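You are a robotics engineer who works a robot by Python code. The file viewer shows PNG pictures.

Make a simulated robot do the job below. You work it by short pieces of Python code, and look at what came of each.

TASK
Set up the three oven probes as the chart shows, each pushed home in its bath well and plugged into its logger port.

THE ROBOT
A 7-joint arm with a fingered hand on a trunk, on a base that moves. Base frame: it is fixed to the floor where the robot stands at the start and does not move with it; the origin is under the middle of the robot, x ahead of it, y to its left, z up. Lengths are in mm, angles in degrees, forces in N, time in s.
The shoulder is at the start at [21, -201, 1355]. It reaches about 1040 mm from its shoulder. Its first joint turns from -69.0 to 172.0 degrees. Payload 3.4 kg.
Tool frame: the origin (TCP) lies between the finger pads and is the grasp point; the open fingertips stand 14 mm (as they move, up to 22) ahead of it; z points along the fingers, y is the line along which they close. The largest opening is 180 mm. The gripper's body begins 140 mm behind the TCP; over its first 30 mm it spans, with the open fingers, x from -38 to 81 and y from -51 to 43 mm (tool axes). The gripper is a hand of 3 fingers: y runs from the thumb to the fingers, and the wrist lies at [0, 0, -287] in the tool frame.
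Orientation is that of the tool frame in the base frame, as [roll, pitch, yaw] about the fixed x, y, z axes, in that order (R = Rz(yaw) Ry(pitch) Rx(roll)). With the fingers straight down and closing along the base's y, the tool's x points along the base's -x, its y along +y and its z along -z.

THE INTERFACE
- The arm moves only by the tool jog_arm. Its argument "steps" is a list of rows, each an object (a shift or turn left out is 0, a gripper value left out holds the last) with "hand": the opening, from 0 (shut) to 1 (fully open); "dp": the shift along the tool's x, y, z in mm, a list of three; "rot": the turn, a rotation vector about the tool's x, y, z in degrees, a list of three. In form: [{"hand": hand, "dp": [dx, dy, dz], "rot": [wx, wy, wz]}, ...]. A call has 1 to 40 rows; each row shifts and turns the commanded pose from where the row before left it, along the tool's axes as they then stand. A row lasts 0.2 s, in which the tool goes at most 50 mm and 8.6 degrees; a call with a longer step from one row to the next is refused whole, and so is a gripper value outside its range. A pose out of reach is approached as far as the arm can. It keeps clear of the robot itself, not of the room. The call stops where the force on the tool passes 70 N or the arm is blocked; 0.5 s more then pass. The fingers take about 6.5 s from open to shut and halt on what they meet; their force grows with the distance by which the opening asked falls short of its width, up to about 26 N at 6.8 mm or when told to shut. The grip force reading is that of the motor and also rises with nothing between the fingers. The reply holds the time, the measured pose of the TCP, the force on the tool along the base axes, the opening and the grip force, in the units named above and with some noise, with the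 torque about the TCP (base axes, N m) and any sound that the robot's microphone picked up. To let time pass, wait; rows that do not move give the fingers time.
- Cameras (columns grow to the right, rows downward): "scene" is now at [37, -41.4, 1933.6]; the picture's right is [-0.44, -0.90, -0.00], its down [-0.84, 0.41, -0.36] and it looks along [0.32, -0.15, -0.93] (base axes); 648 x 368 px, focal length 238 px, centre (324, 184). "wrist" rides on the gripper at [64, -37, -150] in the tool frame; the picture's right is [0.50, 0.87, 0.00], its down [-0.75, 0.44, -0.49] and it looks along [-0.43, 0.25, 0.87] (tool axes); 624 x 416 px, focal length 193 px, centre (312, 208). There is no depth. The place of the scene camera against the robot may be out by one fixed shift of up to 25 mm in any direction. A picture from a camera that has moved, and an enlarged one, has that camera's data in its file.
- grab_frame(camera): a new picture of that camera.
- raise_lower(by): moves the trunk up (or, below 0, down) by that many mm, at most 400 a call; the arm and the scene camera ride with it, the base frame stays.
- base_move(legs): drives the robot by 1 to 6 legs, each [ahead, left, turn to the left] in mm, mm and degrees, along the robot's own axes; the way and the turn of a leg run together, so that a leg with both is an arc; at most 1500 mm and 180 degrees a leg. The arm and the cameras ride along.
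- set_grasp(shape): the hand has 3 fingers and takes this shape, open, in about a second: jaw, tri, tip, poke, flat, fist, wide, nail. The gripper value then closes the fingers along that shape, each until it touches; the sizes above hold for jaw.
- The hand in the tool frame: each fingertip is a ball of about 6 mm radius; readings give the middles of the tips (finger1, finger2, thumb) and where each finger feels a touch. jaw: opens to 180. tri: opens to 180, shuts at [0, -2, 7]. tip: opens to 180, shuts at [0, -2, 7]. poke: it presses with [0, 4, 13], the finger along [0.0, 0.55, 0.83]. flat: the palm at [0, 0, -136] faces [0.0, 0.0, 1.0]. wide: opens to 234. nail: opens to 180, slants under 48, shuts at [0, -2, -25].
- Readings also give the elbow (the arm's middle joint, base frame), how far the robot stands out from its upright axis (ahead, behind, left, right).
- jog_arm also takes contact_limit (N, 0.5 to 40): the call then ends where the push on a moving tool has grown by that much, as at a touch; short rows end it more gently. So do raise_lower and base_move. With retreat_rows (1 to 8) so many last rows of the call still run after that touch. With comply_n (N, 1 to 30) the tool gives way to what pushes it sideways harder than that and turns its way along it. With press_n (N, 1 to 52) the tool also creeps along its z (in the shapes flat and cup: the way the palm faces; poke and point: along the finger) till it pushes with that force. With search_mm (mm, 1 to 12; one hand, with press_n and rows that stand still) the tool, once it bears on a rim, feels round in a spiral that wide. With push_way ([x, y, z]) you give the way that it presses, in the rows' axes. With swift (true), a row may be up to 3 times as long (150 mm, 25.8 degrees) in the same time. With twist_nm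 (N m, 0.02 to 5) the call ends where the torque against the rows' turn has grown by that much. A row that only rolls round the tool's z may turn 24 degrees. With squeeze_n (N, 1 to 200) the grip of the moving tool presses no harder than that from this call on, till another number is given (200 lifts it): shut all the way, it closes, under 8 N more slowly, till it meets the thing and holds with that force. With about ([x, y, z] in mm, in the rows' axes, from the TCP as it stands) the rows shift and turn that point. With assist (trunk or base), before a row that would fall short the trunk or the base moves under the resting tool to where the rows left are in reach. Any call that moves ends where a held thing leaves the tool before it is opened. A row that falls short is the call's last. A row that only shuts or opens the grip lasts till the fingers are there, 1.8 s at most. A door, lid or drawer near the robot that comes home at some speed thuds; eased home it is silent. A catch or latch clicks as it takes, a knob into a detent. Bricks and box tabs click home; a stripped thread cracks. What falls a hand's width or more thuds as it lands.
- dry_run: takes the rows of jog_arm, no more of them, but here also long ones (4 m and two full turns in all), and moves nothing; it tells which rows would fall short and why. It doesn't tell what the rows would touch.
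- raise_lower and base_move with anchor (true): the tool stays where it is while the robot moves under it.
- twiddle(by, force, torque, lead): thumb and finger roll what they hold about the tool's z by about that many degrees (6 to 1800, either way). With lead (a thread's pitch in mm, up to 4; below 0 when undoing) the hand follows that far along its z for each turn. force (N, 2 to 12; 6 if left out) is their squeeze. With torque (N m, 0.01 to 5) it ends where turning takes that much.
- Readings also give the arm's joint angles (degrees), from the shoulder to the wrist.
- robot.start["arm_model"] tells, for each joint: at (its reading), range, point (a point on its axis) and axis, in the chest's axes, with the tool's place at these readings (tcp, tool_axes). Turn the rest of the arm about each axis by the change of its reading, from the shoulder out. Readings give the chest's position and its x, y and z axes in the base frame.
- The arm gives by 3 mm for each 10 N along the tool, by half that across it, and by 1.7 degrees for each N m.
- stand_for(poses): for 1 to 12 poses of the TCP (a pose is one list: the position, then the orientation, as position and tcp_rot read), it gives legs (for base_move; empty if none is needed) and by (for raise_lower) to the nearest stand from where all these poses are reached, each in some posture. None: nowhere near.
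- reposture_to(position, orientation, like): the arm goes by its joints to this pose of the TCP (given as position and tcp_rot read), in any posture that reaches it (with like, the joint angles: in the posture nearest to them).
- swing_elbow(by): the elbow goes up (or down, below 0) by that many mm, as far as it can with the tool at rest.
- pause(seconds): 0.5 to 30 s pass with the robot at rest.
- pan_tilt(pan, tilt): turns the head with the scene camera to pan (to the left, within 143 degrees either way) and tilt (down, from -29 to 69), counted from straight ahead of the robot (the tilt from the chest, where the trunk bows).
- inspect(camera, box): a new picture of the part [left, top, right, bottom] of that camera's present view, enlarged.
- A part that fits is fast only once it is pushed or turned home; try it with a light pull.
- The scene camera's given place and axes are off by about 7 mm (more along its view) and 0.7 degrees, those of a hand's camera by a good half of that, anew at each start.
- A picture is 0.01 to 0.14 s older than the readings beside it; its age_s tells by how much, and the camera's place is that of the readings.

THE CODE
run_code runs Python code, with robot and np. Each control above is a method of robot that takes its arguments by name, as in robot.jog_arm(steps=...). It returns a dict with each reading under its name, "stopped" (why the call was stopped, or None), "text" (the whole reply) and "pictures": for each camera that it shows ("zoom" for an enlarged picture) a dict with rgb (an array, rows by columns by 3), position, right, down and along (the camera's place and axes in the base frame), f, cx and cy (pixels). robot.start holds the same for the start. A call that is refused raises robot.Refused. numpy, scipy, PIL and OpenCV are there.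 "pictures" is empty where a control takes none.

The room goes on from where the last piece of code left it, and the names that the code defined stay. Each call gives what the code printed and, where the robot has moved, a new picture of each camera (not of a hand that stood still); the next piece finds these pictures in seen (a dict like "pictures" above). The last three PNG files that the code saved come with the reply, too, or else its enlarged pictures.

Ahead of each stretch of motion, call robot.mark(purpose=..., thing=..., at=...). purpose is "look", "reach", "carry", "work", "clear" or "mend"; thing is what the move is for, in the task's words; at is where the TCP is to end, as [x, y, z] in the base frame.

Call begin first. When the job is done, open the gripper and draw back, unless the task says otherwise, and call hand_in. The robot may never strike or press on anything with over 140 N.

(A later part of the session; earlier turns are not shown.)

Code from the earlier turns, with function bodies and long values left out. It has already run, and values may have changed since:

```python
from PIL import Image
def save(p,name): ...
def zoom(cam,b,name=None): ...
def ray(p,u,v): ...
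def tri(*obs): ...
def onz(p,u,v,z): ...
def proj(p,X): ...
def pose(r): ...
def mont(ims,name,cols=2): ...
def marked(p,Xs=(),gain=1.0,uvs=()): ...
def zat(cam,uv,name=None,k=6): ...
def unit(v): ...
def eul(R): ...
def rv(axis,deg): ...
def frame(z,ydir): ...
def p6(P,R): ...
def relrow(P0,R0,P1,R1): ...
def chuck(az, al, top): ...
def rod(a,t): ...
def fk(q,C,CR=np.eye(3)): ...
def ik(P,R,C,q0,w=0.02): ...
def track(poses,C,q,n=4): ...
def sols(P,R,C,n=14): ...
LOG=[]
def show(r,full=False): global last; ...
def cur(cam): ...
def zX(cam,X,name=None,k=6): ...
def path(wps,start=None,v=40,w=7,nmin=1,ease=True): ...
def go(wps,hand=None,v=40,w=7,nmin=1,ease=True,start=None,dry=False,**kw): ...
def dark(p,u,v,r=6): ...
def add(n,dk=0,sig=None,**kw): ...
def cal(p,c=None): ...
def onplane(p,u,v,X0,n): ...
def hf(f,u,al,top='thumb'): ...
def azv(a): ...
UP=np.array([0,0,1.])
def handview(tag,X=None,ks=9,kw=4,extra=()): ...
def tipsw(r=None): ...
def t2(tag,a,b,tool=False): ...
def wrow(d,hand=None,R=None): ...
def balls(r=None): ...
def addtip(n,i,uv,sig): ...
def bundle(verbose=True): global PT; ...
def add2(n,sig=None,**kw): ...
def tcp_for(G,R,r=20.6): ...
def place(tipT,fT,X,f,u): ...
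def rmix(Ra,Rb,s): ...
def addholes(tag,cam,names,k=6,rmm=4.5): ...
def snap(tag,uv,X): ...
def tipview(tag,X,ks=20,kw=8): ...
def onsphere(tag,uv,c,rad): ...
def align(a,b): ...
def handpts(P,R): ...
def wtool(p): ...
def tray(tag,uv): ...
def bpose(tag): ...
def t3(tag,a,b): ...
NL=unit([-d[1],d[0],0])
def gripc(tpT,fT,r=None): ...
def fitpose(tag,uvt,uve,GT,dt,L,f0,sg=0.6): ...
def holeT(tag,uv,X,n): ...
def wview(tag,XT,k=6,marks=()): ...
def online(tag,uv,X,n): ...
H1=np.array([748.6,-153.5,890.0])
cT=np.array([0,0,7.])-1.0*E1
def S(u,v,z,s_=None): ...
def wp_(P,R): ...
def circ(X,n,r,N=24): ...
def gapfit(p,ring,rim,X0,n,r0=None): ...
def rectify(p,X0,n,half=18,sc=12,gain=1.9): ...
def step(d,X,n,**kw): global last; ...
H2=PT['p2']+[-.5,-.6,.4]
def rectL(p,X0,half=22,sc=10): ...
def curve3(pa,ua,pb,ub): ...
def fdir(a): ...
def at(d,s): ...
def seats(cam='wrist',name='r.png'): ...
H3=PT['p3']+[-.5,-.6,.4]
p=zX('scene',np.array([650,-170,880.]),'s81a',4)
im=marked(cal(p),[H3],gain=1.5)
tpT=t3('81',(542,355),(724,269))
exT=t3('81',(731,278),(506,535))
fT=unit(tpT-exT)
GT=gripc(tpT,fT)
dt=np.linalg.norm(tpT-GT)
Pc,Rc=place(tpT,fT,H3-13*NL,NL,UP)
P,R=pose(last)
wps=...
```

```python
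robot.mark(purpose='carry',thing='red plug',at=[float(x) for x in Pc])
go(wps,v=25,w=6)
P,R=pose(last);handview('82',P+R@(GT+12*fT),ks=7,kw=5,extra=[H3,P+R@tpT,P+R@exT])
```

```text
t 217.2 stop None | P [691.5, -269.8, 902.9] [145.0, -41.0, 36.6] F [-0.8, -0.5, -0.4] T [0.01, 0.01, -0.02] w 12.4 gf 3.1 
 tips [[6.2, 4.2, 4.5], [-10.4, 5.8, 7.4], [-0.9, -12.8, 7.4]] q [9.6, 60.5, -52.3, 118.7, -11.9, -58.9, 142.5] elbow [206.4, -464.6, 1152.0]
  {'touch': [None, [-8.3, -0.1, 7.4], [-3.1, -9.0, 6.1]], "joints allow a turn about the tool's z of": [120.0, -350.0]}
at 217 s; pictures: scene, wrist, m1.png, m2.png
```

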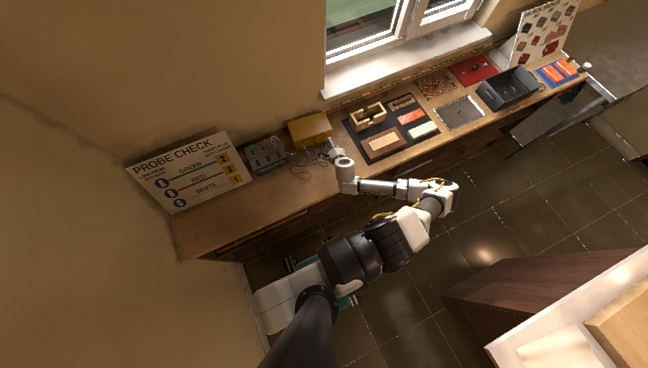

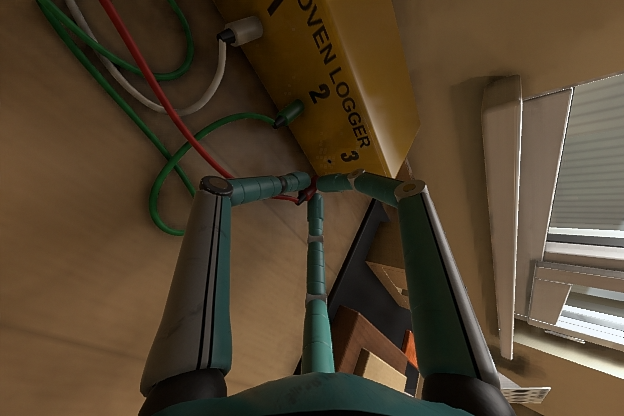

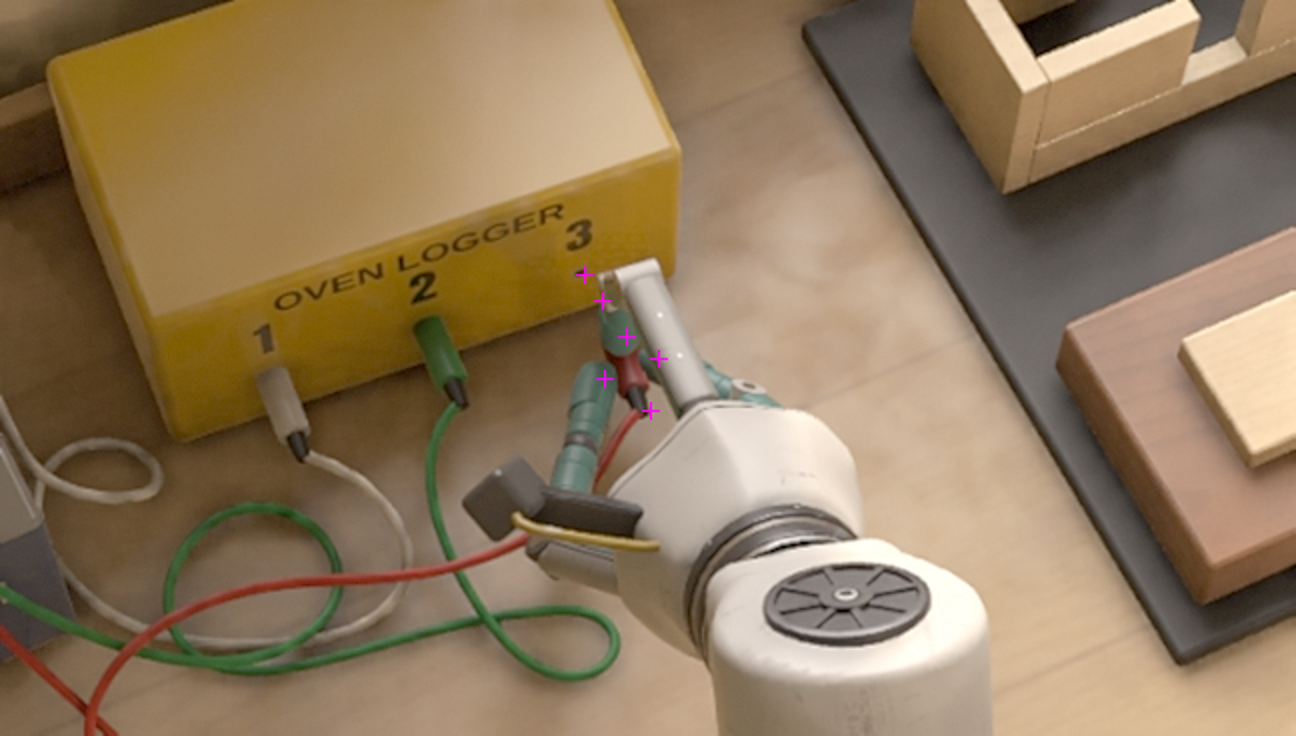

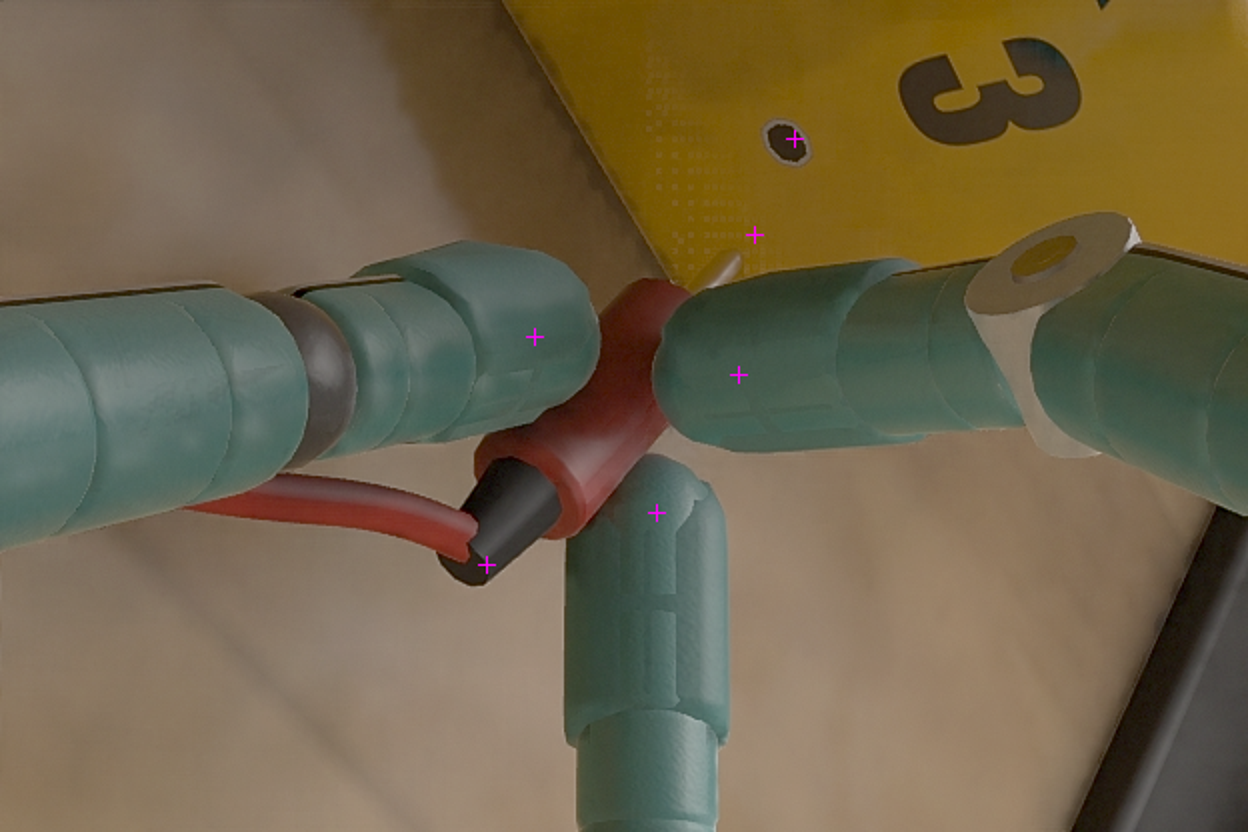

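```python
ex2=t3('82',(643,411),(463,565))
tp2,f2=fitpose('82',(740,254),(463,565),GT,dt+.5,49.6,fT,sg=0.8)
P,R=bpose('82');print(tp2,np.round(f2*100),'world tip',P+R@tp2,'exit',P+R@(tp2-49.6*f2),np.round(R@f2*100),np.round(NL*100))
hT=holeT('82',(788,143),H3,NL);print(P+R@hT,H3)
p=zX('scene',P+R@GT,'s82b',16);im=marked(cal(p),[H3,P+R@tp2,P+R@(tp2-49.6*f2),P+R@(tp2-13.5*f2),P+R@(tp2-40.2*f2)],gain=1.5);im.resize((im.width*2,im.height*2),Image.BICUBIC).save('a.png')
```

```text
tool [-14.4  -9.5 -10.1] world [ 672.2 -265.8  895.6] [1.3, 1.3]
res [-0.2 -0.1 -0.1 -0.   0.  -0.   0.  -0. ]
[ 9.   6.  33.1] [50. 30. 81.] world tip [ 722.8 -275.   891. ] exit [ 673.8 -267.4  892.9] [ 99. -15.  -4.] [100.  -9.   0.]
[ 738.1 -273.1  889.9] [ 738.1 -272.8  890.1]
at 217 s; pictures: a.png
```

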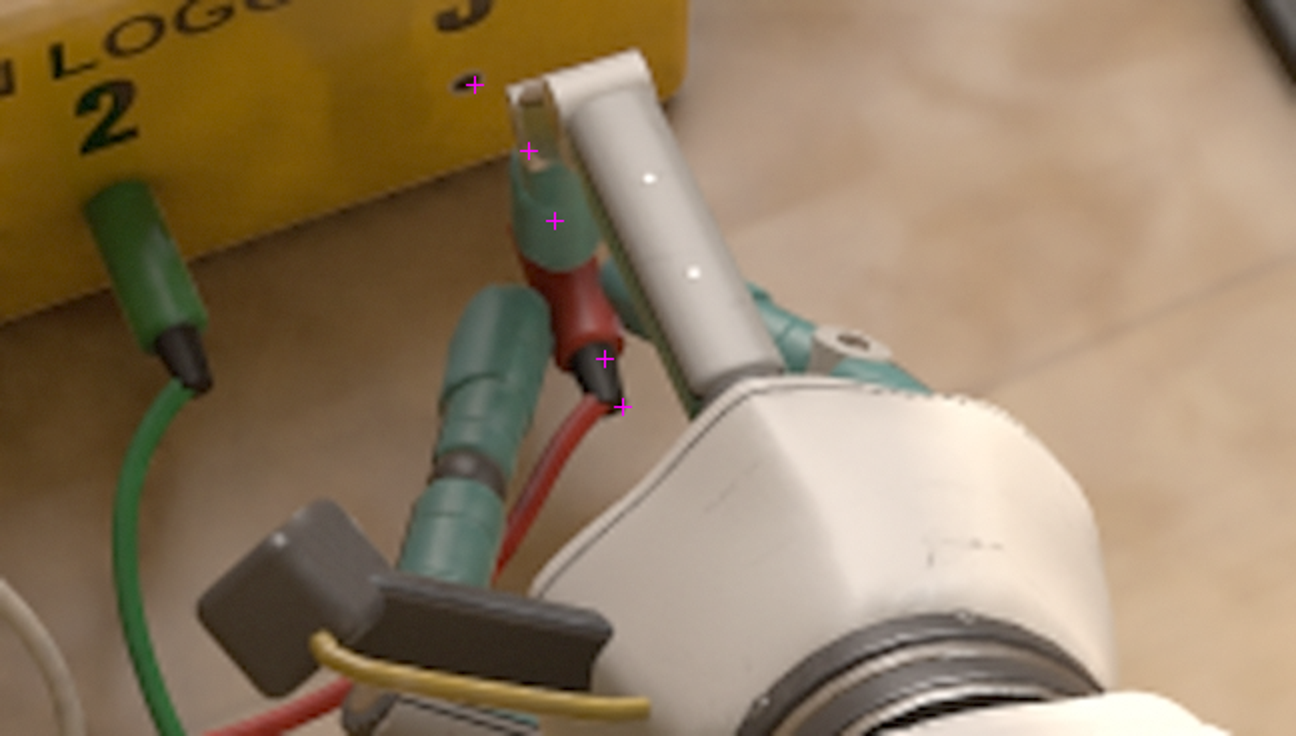

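```python
H3=P+R@hT;Rn=align(R@f2,NL)@R;Pn=H3-3*NL-Rn@tp2
go([(Pn,Rn)],start=(P,R),v=5,w=2.5)
wview('83',tp2-18*f2,6,marks=[tp2,tp2+3*f2,tp2-49.6*f2])
```

```text
t 218.6 stop None | P [701.9, -270.0, 902.0] [143.2, -42.2, 41.6] F [-0.5, 1.0, -0.5] T [-0.01, 0.0, -0.01] w 12.4 gf 2.9 
 tips [[6.2, 4.2, 4.5], [-10.4, 5.8, 7.4], [-0.9, -12.8, 7.4]] q [9.0, 61.2, -51.7, 115.8, -14.4, -52.3, 142.5] elbow [201.8, -465.7, 1153.9]
  {'touch': [None, [-8.0, 1.2, 6.8], [-2.9, -9.0, 6.0]], "joints allow a turn about the tool's z of": [120.0, -360.0]}
pred [array([733.1, 293.7]), array([750.2, 274.6]), array([401.2, 666.5])]
at 219 s; pictures: scene, wrist, m2.png
```

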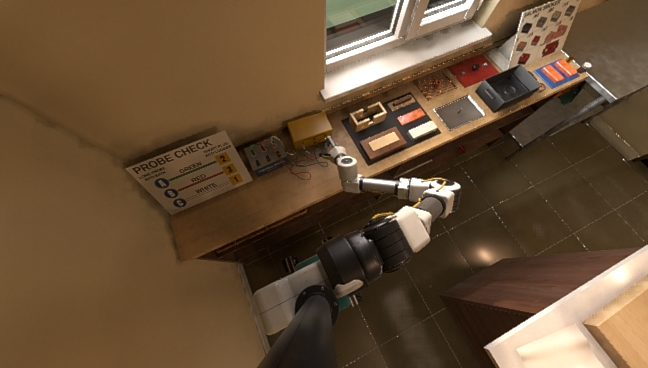

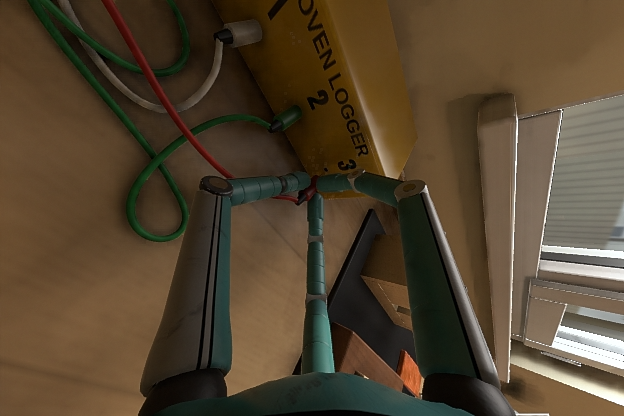

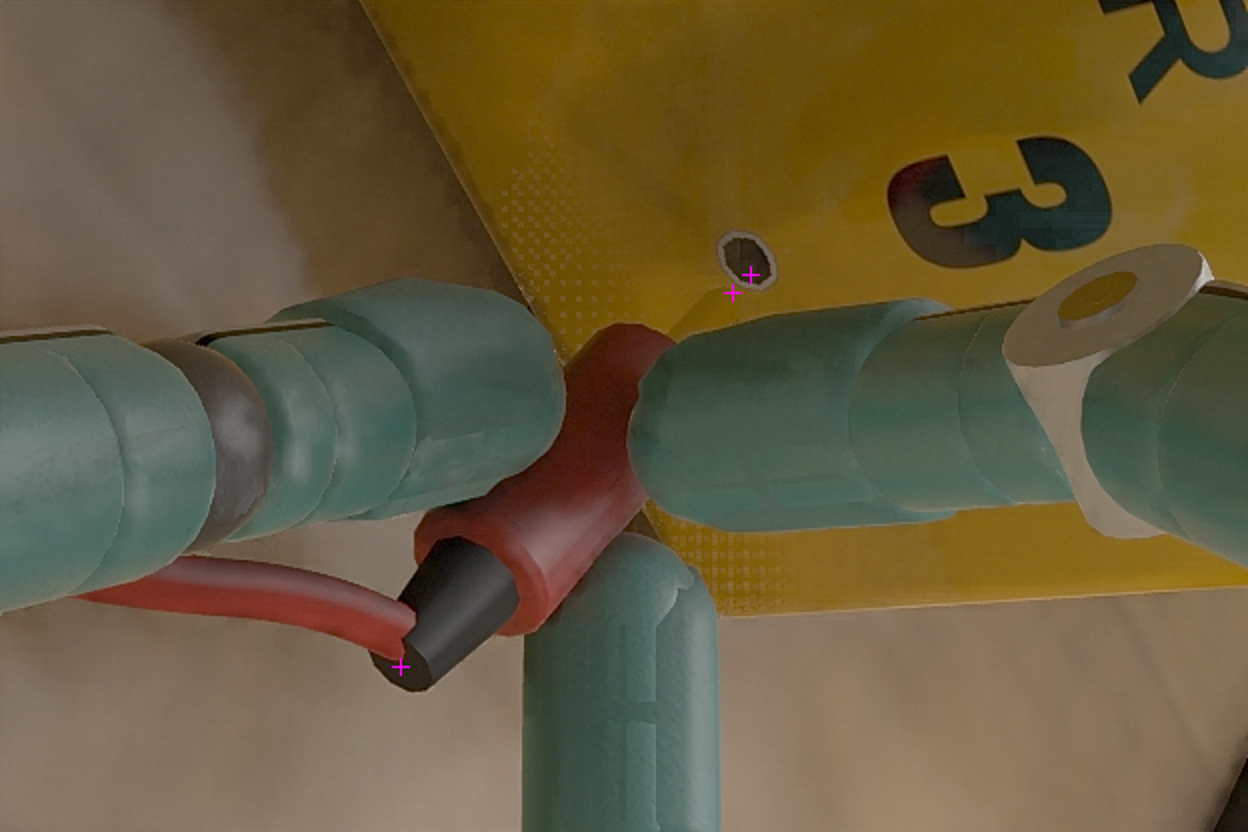

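```python
P,R=bpose('83');hT=holeT('83',(747,261),H3,NL);d=R@(hT-tp2);ax=d@NL;lat=d-ax*NL;print(d,ax,lat)
robot.mark(purpose='work',thing='red plug into port 3',at=[float(x) for x in P+d+13.5*NL])
rows=[wrow(lat+NL*max(ax-2,0))]+[wrow(NL*1.7)]*5
r=robot.jog_arm(steps=rows,contact_limit=2.5);show(r)
wview('84',tp2-18*f2,6,marks=[tp2,tp2-49.6*f2])
```

```text
[3.3 0.9 0.2] 3.1996055133215857 [0.1 1.2 0.2]
t 220.7 stop stopped in row 6: the force on the tool changed by as much as was asked; the commanded pose now lies on the row's line, as far along as the tool got | P [710.6, -269.2, 901.0] [143.2, -42.2, 41.6] F [0.0, 0.6, -0.2] T [0.02, 0.02, -0.02] w 12.8 gf 2.7 
 tips [[6.2, 4.2, 4.5], [-10.4, 5.8, 7.4], [-0.9, -12.8, 7.4]] q [10.9, 60.7, -52.9, 114.8, -13.6, -52.1, 142.2] elbow [205.4, -463.8, 1153.0]
  {'touch': [None, [-8.7, 1.4, 7.1], [-3.3, -9.4, 7.2]], "joints allow a turn about the tool's z of": [130.0, -360.0], 'stopped in row 6': "the force on the tool changed by as much as was asked; the commanded pose now lies on the row's line, as far along as the tool got"}
pred [array([733.1, 293.7]), array([401.2, 666.5])]
at 221 s; pictures: scene, wrist, m2.png
```

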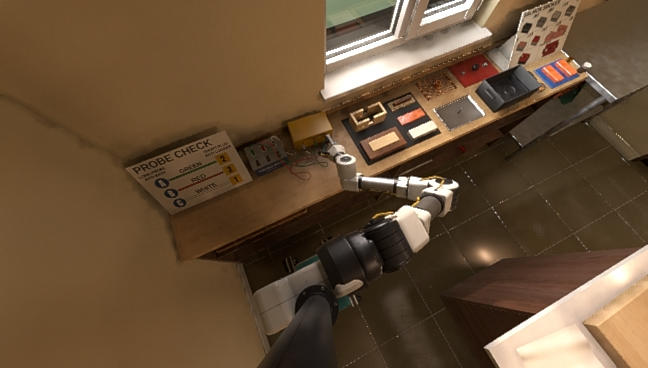

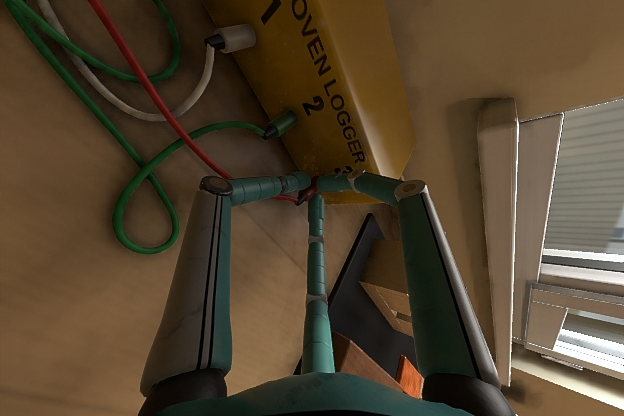

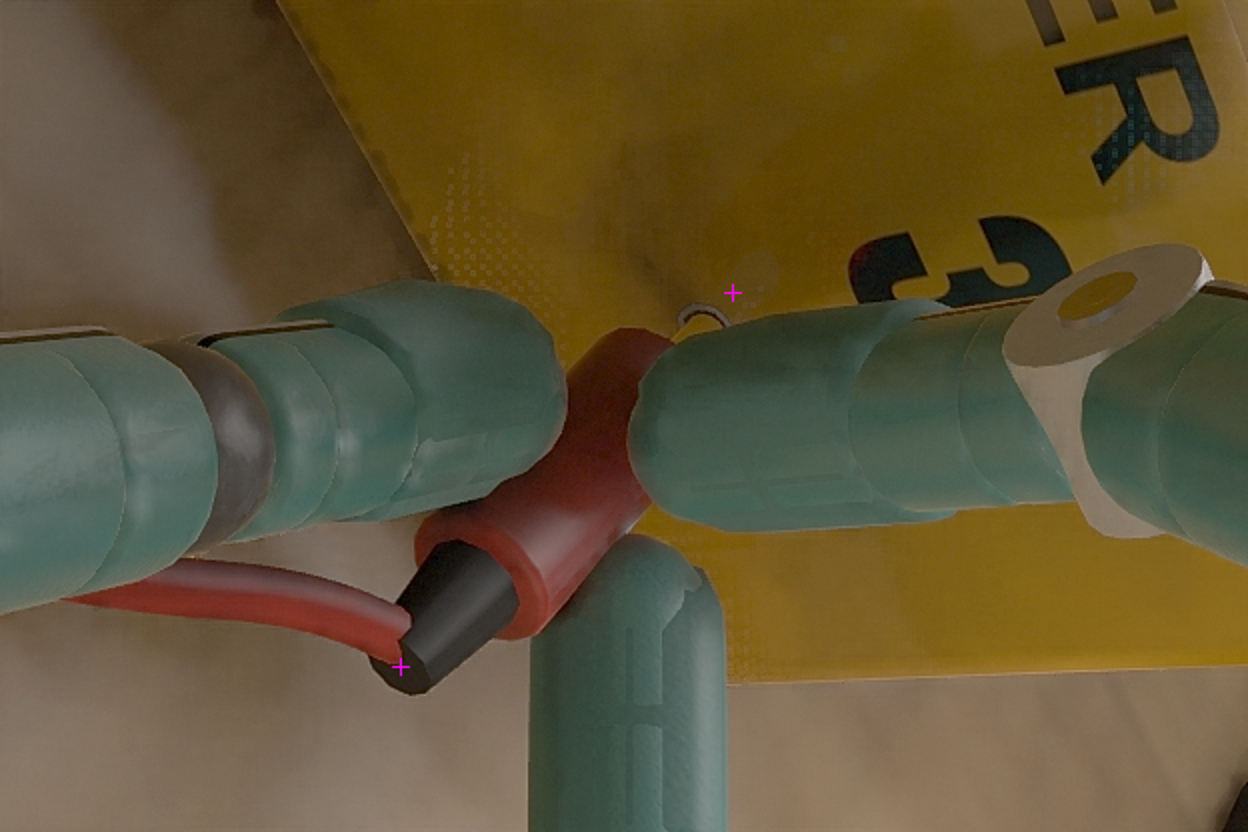

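```python
r=robot.jog_arm(steps=[dict(hand=0.02)]+[wrow(NL*1.4)]*4,squeeze_n=6.5);show(r)
wview('85',tp2-18*f2,6,marks=[tp2,tp2-49.6*f2])
for r_ in LOG:
    p=r_['position']
    if p[0]>690 and p[1]<-100 and p[2]<930: print(r_['clock'],p,r_['contact_force'],r_['grip_width'],r_['grip_force'],bool(r_['stopped']),r_.get('heard'))
```

```text
t 222.3 stop None | P [715.2, -269.6, 901.3] [143.3, -42.1, 41.5] F [-3.1, -0.2, 0.1] T [-0.03, 0.02, -0.05] w 13.4 gf 6.1 
 tips [[2.8, 2.5, 4.3], [-10.4, 5.8, 7.4], [0.3, -10.5, 6.1]] q [11.5, 60.3, -52.9, 114.2, -12.9, -51.9, 141.5] elbow [209.7, -459.4, 1154.2]
  {'touch': [[-1.5, -0.2, 6.4], [-8.8, 1.6, 7.4], [-3.4, -7.2, 6.6]], "joints allow a turn about the tool's z of": [130.0, -360.0]}
pred [array([733.1, 293.7]), array([401.2, 666.5])]
78.1 [699.6, -146.4, 899.0] [0.6, -0.6, -0.2] 16.1 3.2 False None
79.4 [709.9, -149.3, 899.2] [-0.4, -0.3, 0.0] 16.1 2.5 False None
81.2 [720.7, -150.1, 900.0] [-2.1, 1.1, 0.2] 15.9 3.3 False None
82.2 [720.8, -150.2, 900.0] [-1.8, -0.2, -0.1] 14.6 5.5 False None
83.2 [724.0, -149.4, 900.9] [-2.1, 0.0, 1.4] 13.7 7.6 False None
84.9 [731.8, -149.7, 902.1] [-3.7, 0.5, 1.9] 12.3 7.7 False None
85.9 [723.8, -151.5, 893.7] [-0.5, 0.3, 0.6] 23.9 0.0 False None
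87.8 [721.1, -149.4, 894.2] [0.8, -0.3, 3.0] 10.1 20.4 False None
89.5 [726.0, -149.2, 894.8] [-8.8, -0.4, 2.4] 11.1 19.6 False snap
90.5 [725.4, -150.2, 896.1] [6.1, -1.0, 3.1] 10.5 19.1 False None
91.5 [724.9, -151.6, 896.0] [0.3, -0.2, 0.7] 23.9 0.0 False None
145.9 [696.6, -204.9, 901.6] [0.3, 0.6, -1.0] 10.9 3.2 False None
147.4 [702.1, -210.2, 901.4] [0.0, -0.1, -0.5] 10.9 2.8 False None
149.5 [712.4, -209.5, 899.5] [-2.0, 0.4, 0.4] 10.9 3.0 True None
150.9 [715.0, -208.7, 900.0] [-2.1, 1.0, 0.8] 11.2 6.5 False None
152.7 [714.4, -211.2, 896.3] [0.1, 0.2, -0.4] 18.9 0.0 False None
154.1 [715.4, -210.5, 896.6] [1.6, -0.3, 3.6] 9.9 17.1 False None
156.1 [722.7, -210.0, 896.7] [1.0, 0.3, 2.7] 10.3 17.0 True snap
156.9 [721.5, -210.7, 897.2] [5.5, 1.4, 1.9] 10.0 16.6 False None
157.9 [720.1, -210.5, 895.7] [0.2, 0.7, 0.6] 21.4 0.1 False None
217.2 [691.5, -269.8, 902.9] [-0.8, -0.5, -0.4] 12.4 3.1 False None
218.6 [701.9, -270.0, 902.0] [-0.5, 1.0, -0.5] 12.4 2.9 False None
220.7 [710.6, -269.2, 901.0] [0.0, 0.6, -0.2] 12.8 2.7 True None
222.3 [715.2, -269.6, 901.3] [-3.1, -0.2, 0.1] 13.4 6.1 False None
at 222 s; pictures: scene, wrist, m2.png
```

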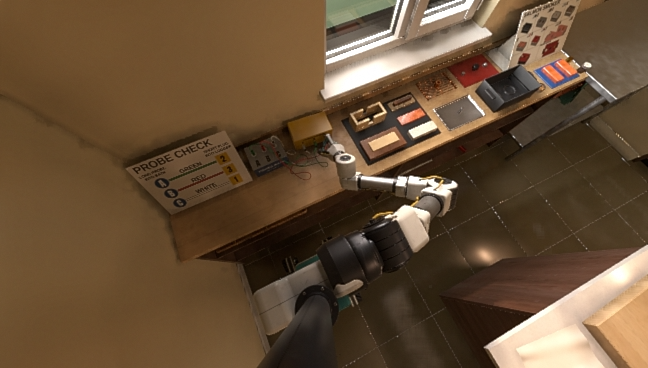

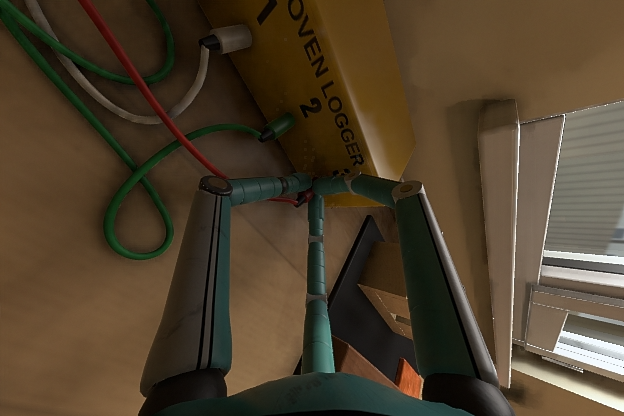

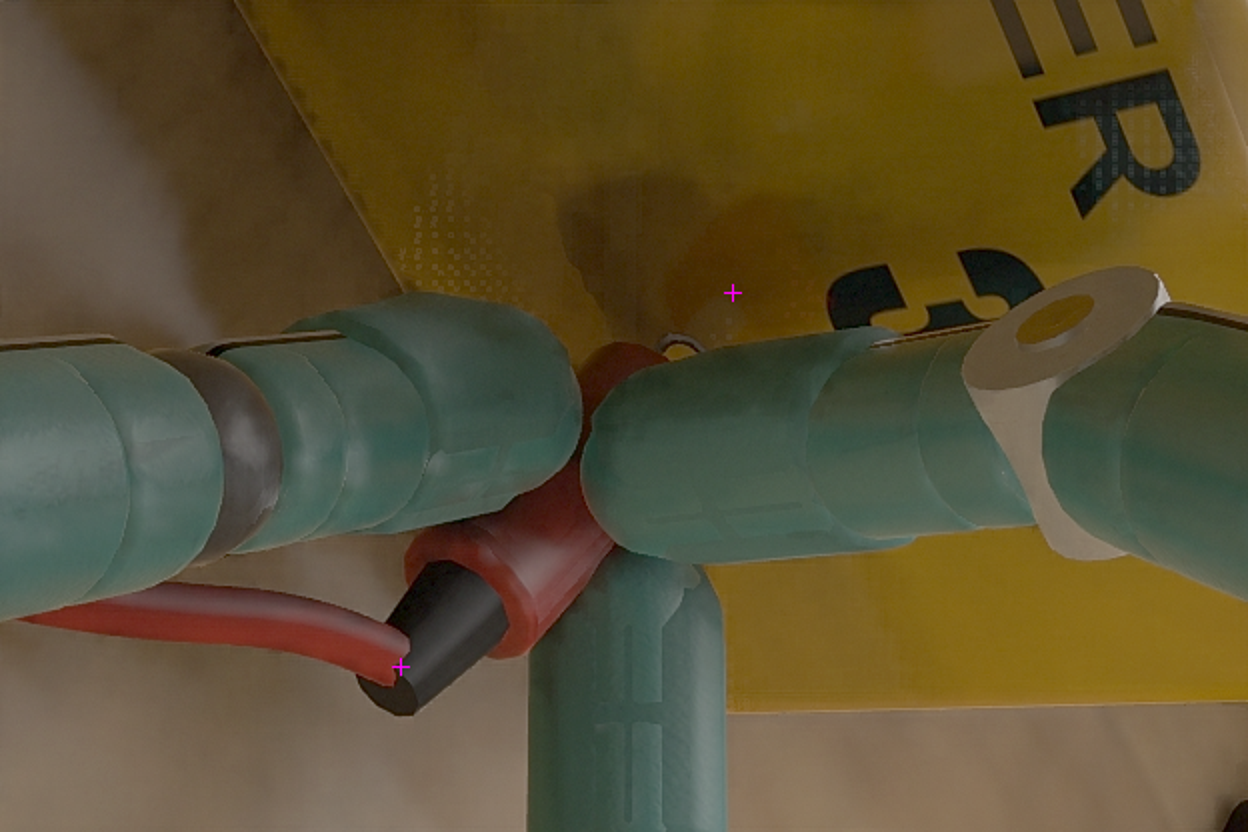

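```python
P,R=bpose('85');hT=holeT('85',(682,363),H3,NL);H3b=P+R@hT;print(H3b,H3)
H3=(H3+H3b)/2
t,e=online('85',(387,688),H3,NL);print(t,e)
Pn=H3+NL*(t+36-16.5)-R@cT+[0,0,.7];d=Pn-P;print(Pn,d)
r=robot.jog_arm(steps=[dict(hand=0.11),wrow(d*.5),wrow(d*.5)]);show(r)
wview('86',tp2-18*f2,6,marks=[cT])
```

```text
[ 738.1 -273.1  889.8] [ 738.1 -273.1  889.9]
-42.06910383113577 [ 0.   0.2 -0.1]
[ 710.6 -270.5  895.6] [-3.9 -1.2 -5.3]
t 224.0 stop None | P [712.4, -270.3, 895.4] [143.1, -42.3, 41.7] F [0.4, 0.7, 0.0] T [-0.01, 0.0, -0.01] w 18.4 gf 0.0 
 tips [[13.4, 8.0, 6.5], [-13.4, 8.2, 6.4], [-0.6, -15.9, 7.7]] q [10.5, 60.2, -52.6, 113.8, -14.1, -51.3, 142.3] elbow [207.3, -462.5, 1150.8]
  {"joints allow a turn about the tool's z of": [130.0, -360.0]}
pred [array([607.8, 476.1])]
at 224 s; pictures: scene, wrist, m2.png
```

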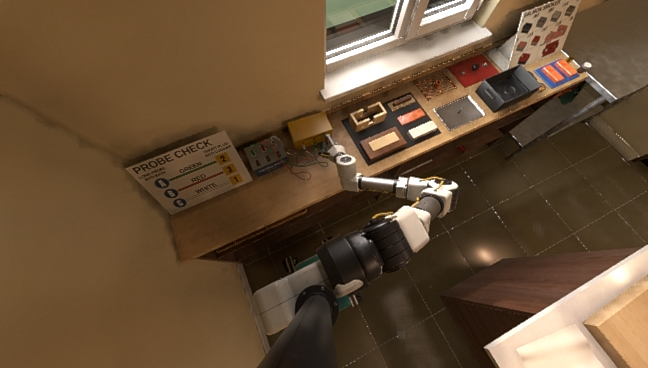

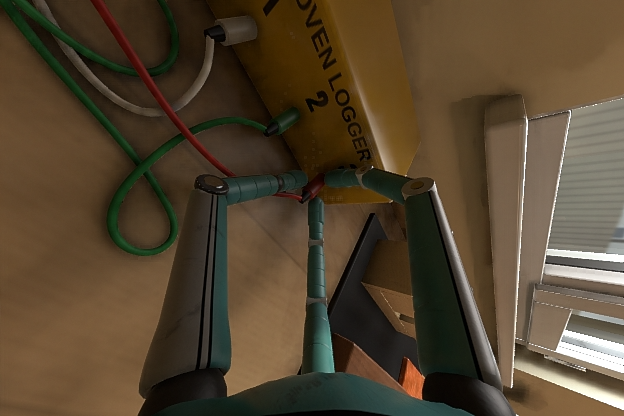

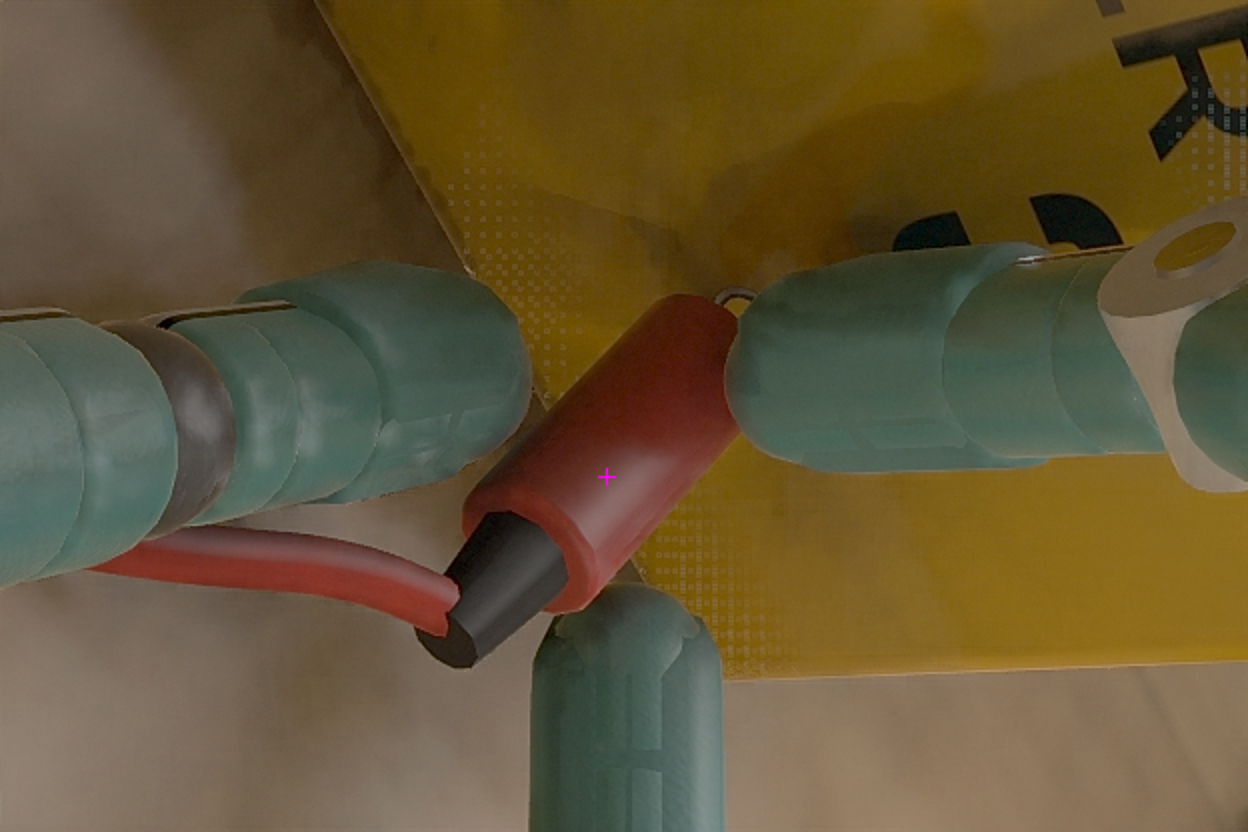

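```python
r=robot.jog_arm(steps=[wrow(NL*.8,0.0),dict(hand=0),{},{}],squeeze_n=18);show(r)
if r['grip_force']<13: r=robot.jog_arm(steps=[{},{}]);show(r)
r=robot.jog_arm(steps=[wrow(NL*2.2)]*7,contact_limit=15);show(r)
wview('87',tp2-18*f2,5,marks=[cT])
```

```text
t 225.6 stop None | P [712.7, -269.6, 896.2] [142.8, -42.6, 41.7] F [0.8, 0.9, 3.4] T [-0.01, -0.13, -0.02] w 10.3 gf 18.0 
 tips [[9.0, 6.0, 7.1], [-8.9, 6.7, 8.2], [-0.8, -9.0, 5.6]] q [10.5, 60.1, -52.5, 113.6, -14.5, -51.2, 142.4] elbow [204.7, -463.1, 1149.1]
  {'mean force': [0.24, 0.51, 2.94], 'touch': [[7.5, 6.2, 11.4], [-6.1, 5.0, 5.8], [-1.3, -5.6, 6.3]], "joints allow a turn about the tool's z of": [130.0, -360.0]}
t 227.5 stop stopped in row 7: the force on the tool changed by as much as was asked; the commanded pose now lies on the row's line, as far along as the tool got | P [715.8, -269.6, 897.6] [142.9, -42.5, 41.8] F [-3.8, 0.4, 2.7] T [-0.01, -0.15, 0.0] w 11.5 gf 18.5 
 tips [[7.7, 6.2, 6.5], [-10.1, 5.6, 6.9], [-0.8, -9.0, 5.6]] q [10.9, 59.6, -52.3, 113.3, -13.6, -51.3, 141.4] elbow [211.3, -457.7, 1146.2]
  {'touch': [[5.9, 4.8, 12.0], [-7.4, 3.9, 5.5], [-1.3, -5.6, 5.5]], "joints allow a turn about the tool's z of": [130.0, -360.0], 'stopped in row 7': "the force on the tool changed by as much as was asked; the commanded pose now lies on the row's line, as far along as the tool got"}
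pred [array([610.5, 466. ])]
at 227 s; pictures: scene, wrist, m2.png
```

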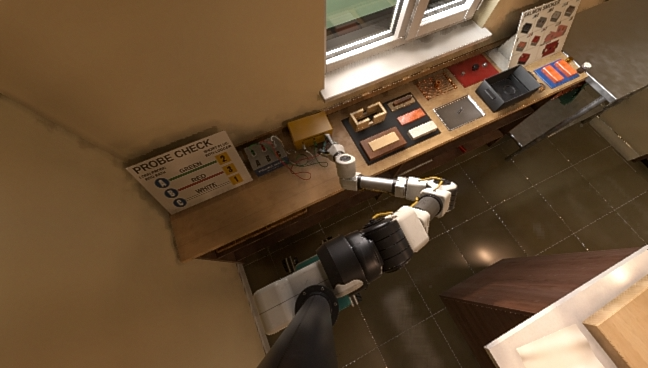

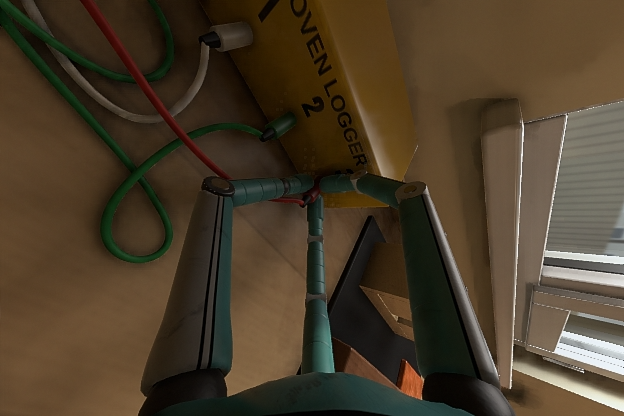

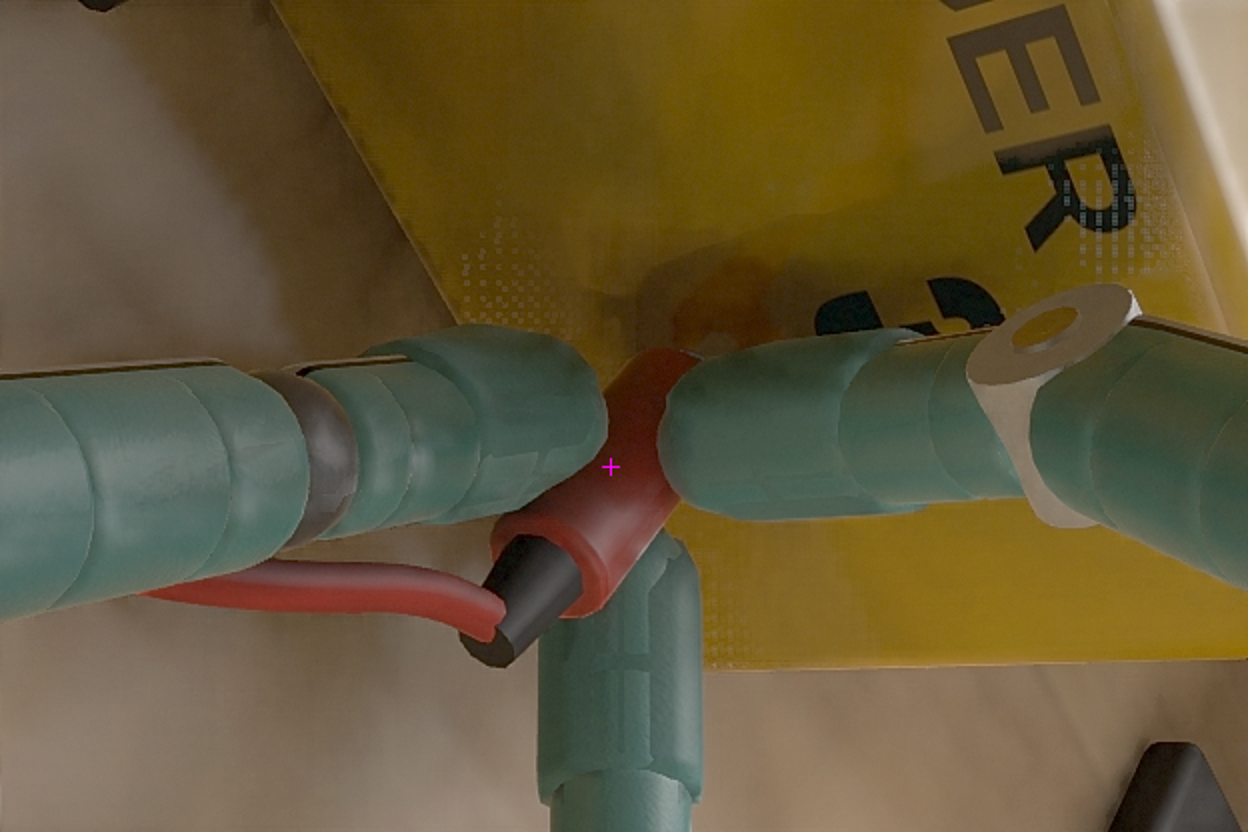

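```python
print(online('87',(486,645),H3,NL),online('86',(445,641),H3,NL))
def ports(name='r.png'):
    mont([rectL(zX('wrist',H+8*UP,None,3.5 if i==0 else 5),H) for i,H in enumerate((H1,H2,H3))],name,3)
ports()
P,R=pose(last)
p=zX('scene',(H2+H3)/2-15*NL,'s87b',14);im=marked(cal(p),[H3,H2,H3-41*NL,H2-36*NL],gain=1.5);im.resize((im.width*2,im.height*2),Image.BICUBIC).save('a.png')
```

```text
(np.float64(-38.45620579527316), array([-0.1, -1.4,  0.8])) (np.float64(-41.782569442570285), array([ 0.1,  1.1, -0.6]))
shift per mm gap (px) [-4.   9.5]
shift per mm gap (px) [0.7 9.5]
shift per mm gap (px) [5.4 9.5]
at 227 s; pictures: r.png, a.png
```

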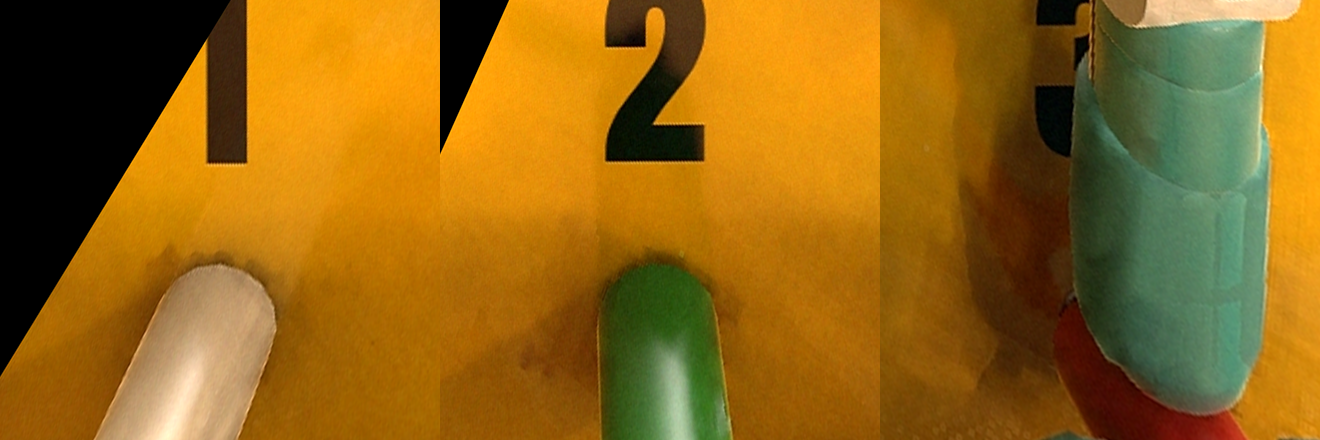

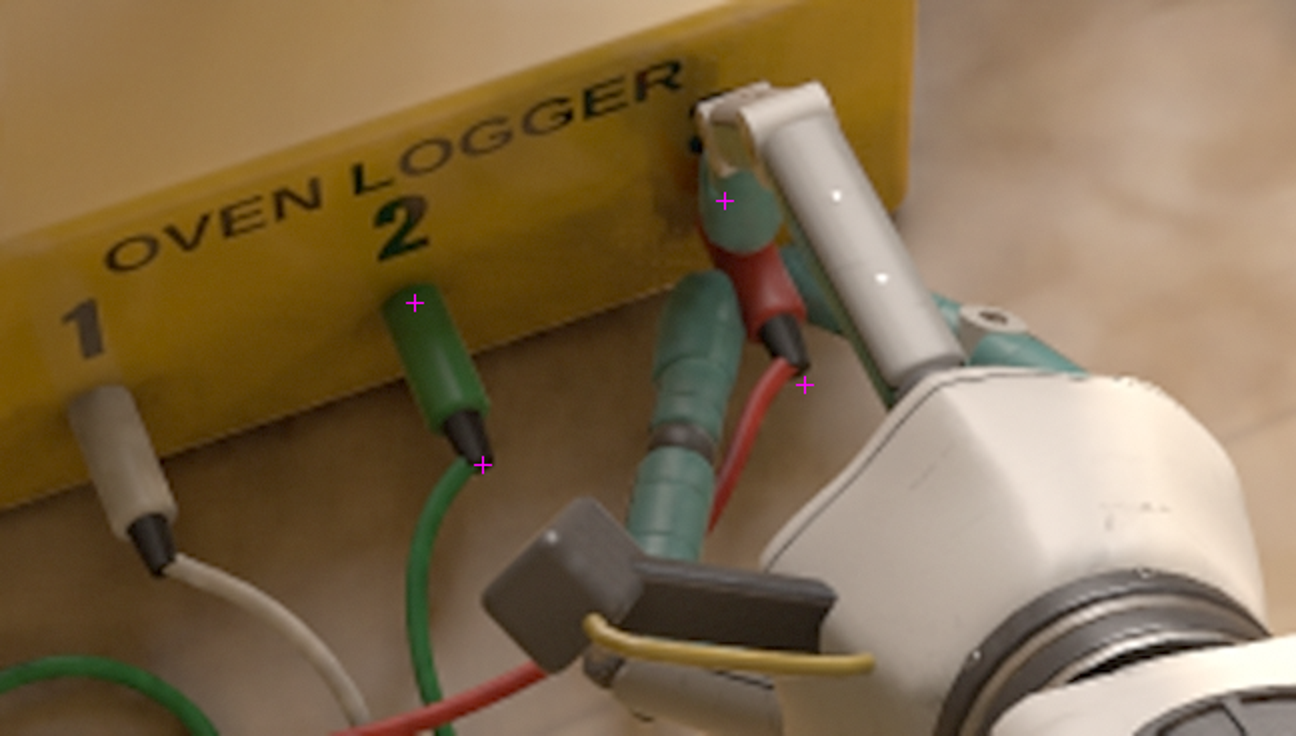

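```python
r=robot.jog_arm(steps=[wrow(NL*.5+[0,0,-1.3])]+[wrow(NL*2.1+[0,0,-.1])]*7,contact_limit=18);show(r)
wview('88',tp2-18*f2,5,marks=[cT])
```

```text
t 229.6 stop None | P [723.5, -269.9, 897.9] [142.9, -42.5, 41.8] F [-18.3, 1.9, 10.9] T [-0.01, -0.15, -0.03] w 12.8 gf 18.1 
 tips [[4.0, 6.6, 4.6], [-13.1, 5.1, 7.4], [-0.8, -9.0, 5.6]] q [12.0, 58.6, -52.2, 111.8, -12.5, -50.6, 140.2] elbow [215.9, -454.8, 1143.7]
  {'touch': [[4.4, 4.7, 10.4], [-10.2, 3.0, 4.8], [-1.8, -5.9, 6.1]], "joints allow a turn about the tool's z of": [130.0, -360.0], 'heard': 'snap'}
pred [array([610.5, 466. ])]
at 230 s; pictures: scene, wrist, m2.png
```

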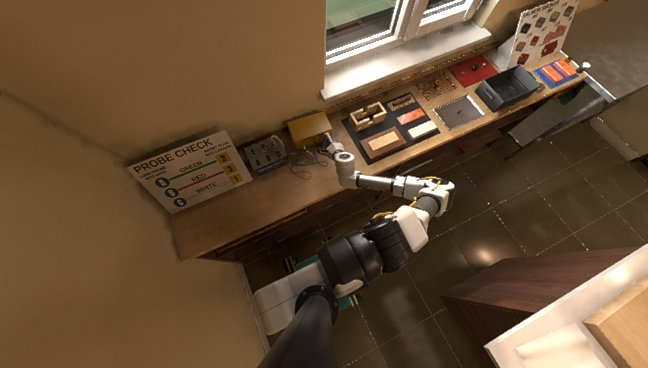

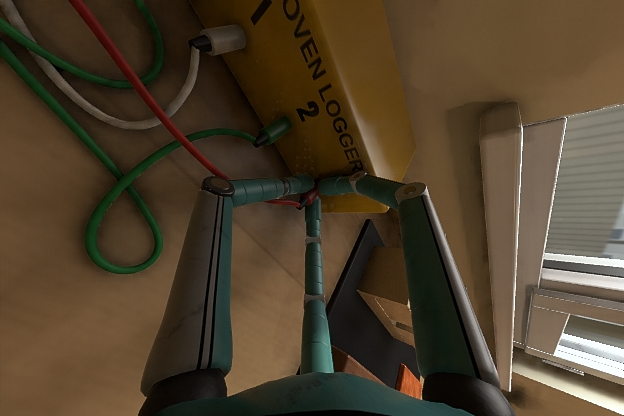

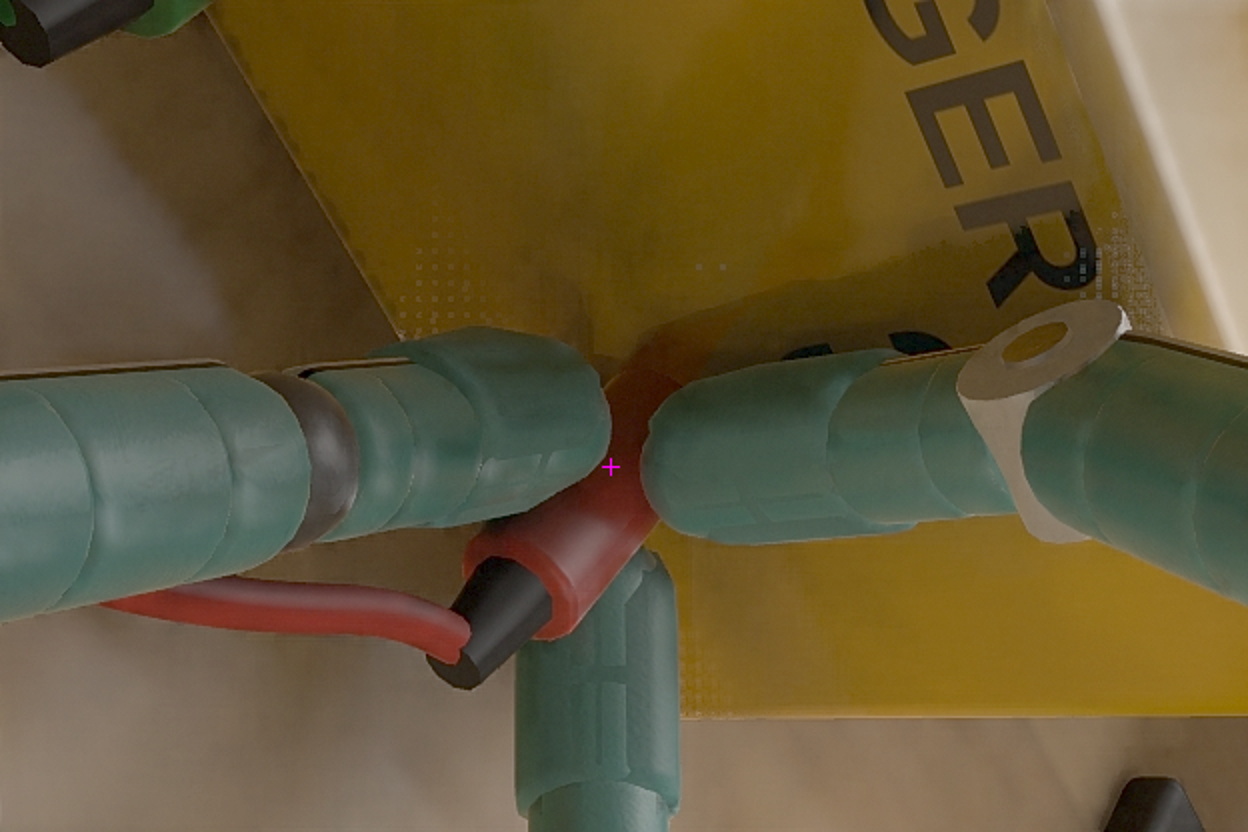

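```python
r=robot.jog_arm(steps=[wrow(-NL*2.9+[0,0,.6])]*3+[{},{}]);show(r)
f_=np.array(r['mean force'])@NL
if f_<2:
    r=robot.jog_arm(steps=[wrow(-NL*float(np.clip((3.2-f_)*.45,.6,2.5))),{},{}]);show(r)
wview('89',tp2-18*f2,5,marks=[cT])
```

```text
t 230.7 stop None | P [722.9, -269.0, 898.3] [142.9, -42.5, 42.0] F [-2.9, 3.2, 4.4] T [0.02, -0.16, 0.0] w 12.6 gf 18.2 
 tips [[5.9, 5.8, 5.2], [-13.1, 5.1, 7.4], [-0.8, -9.0, 5.6]] q [11.4, 59.0, -51.8, 112.4, -12.9, -50.6, 140.6] elbow [210.9, -458.4, 1146.0]
  {'mean force': [-3.69, 3.44, 4.93], 'touch': [[4.3, 3.9, 12.6], [-9.4, 2.2, 5.8], [-1.9, -5.6, 5.9]], "joints allow a turn about the tool's z of": [130.0, -360.0]}
t 231.4 stop None | P [722.5, -270.6, 897.7] [142.7, -42.5, 41.9] F [0.3, 2.3, 4.4] T [0.03, -0.19, 0.02] w 11.7 gf 17.4 
 tips [[5.9, 5.8, 5.2], [-11.6, 5.1, 6.8], [-0.8, -9.0, 5.6]] q [11.1, 59.0, -51.7, 112.5, -13.2, -50.7, 140.7] elbow [210.7, -457.5, 1145.9]
  {'mean force': [-0.2, 2.87, 4.18], 'touch': [[5.4, 3.6, 11.7], [-9.4, 2.6, 6.5], [-2.4, -5.8, 6.4]], "joints allow a turn about the tool's z of": [130.0, -360.0]}
pred [array([610.5, 466. ])]
at 231 s; pictures: scene, wrist, m2.png
```

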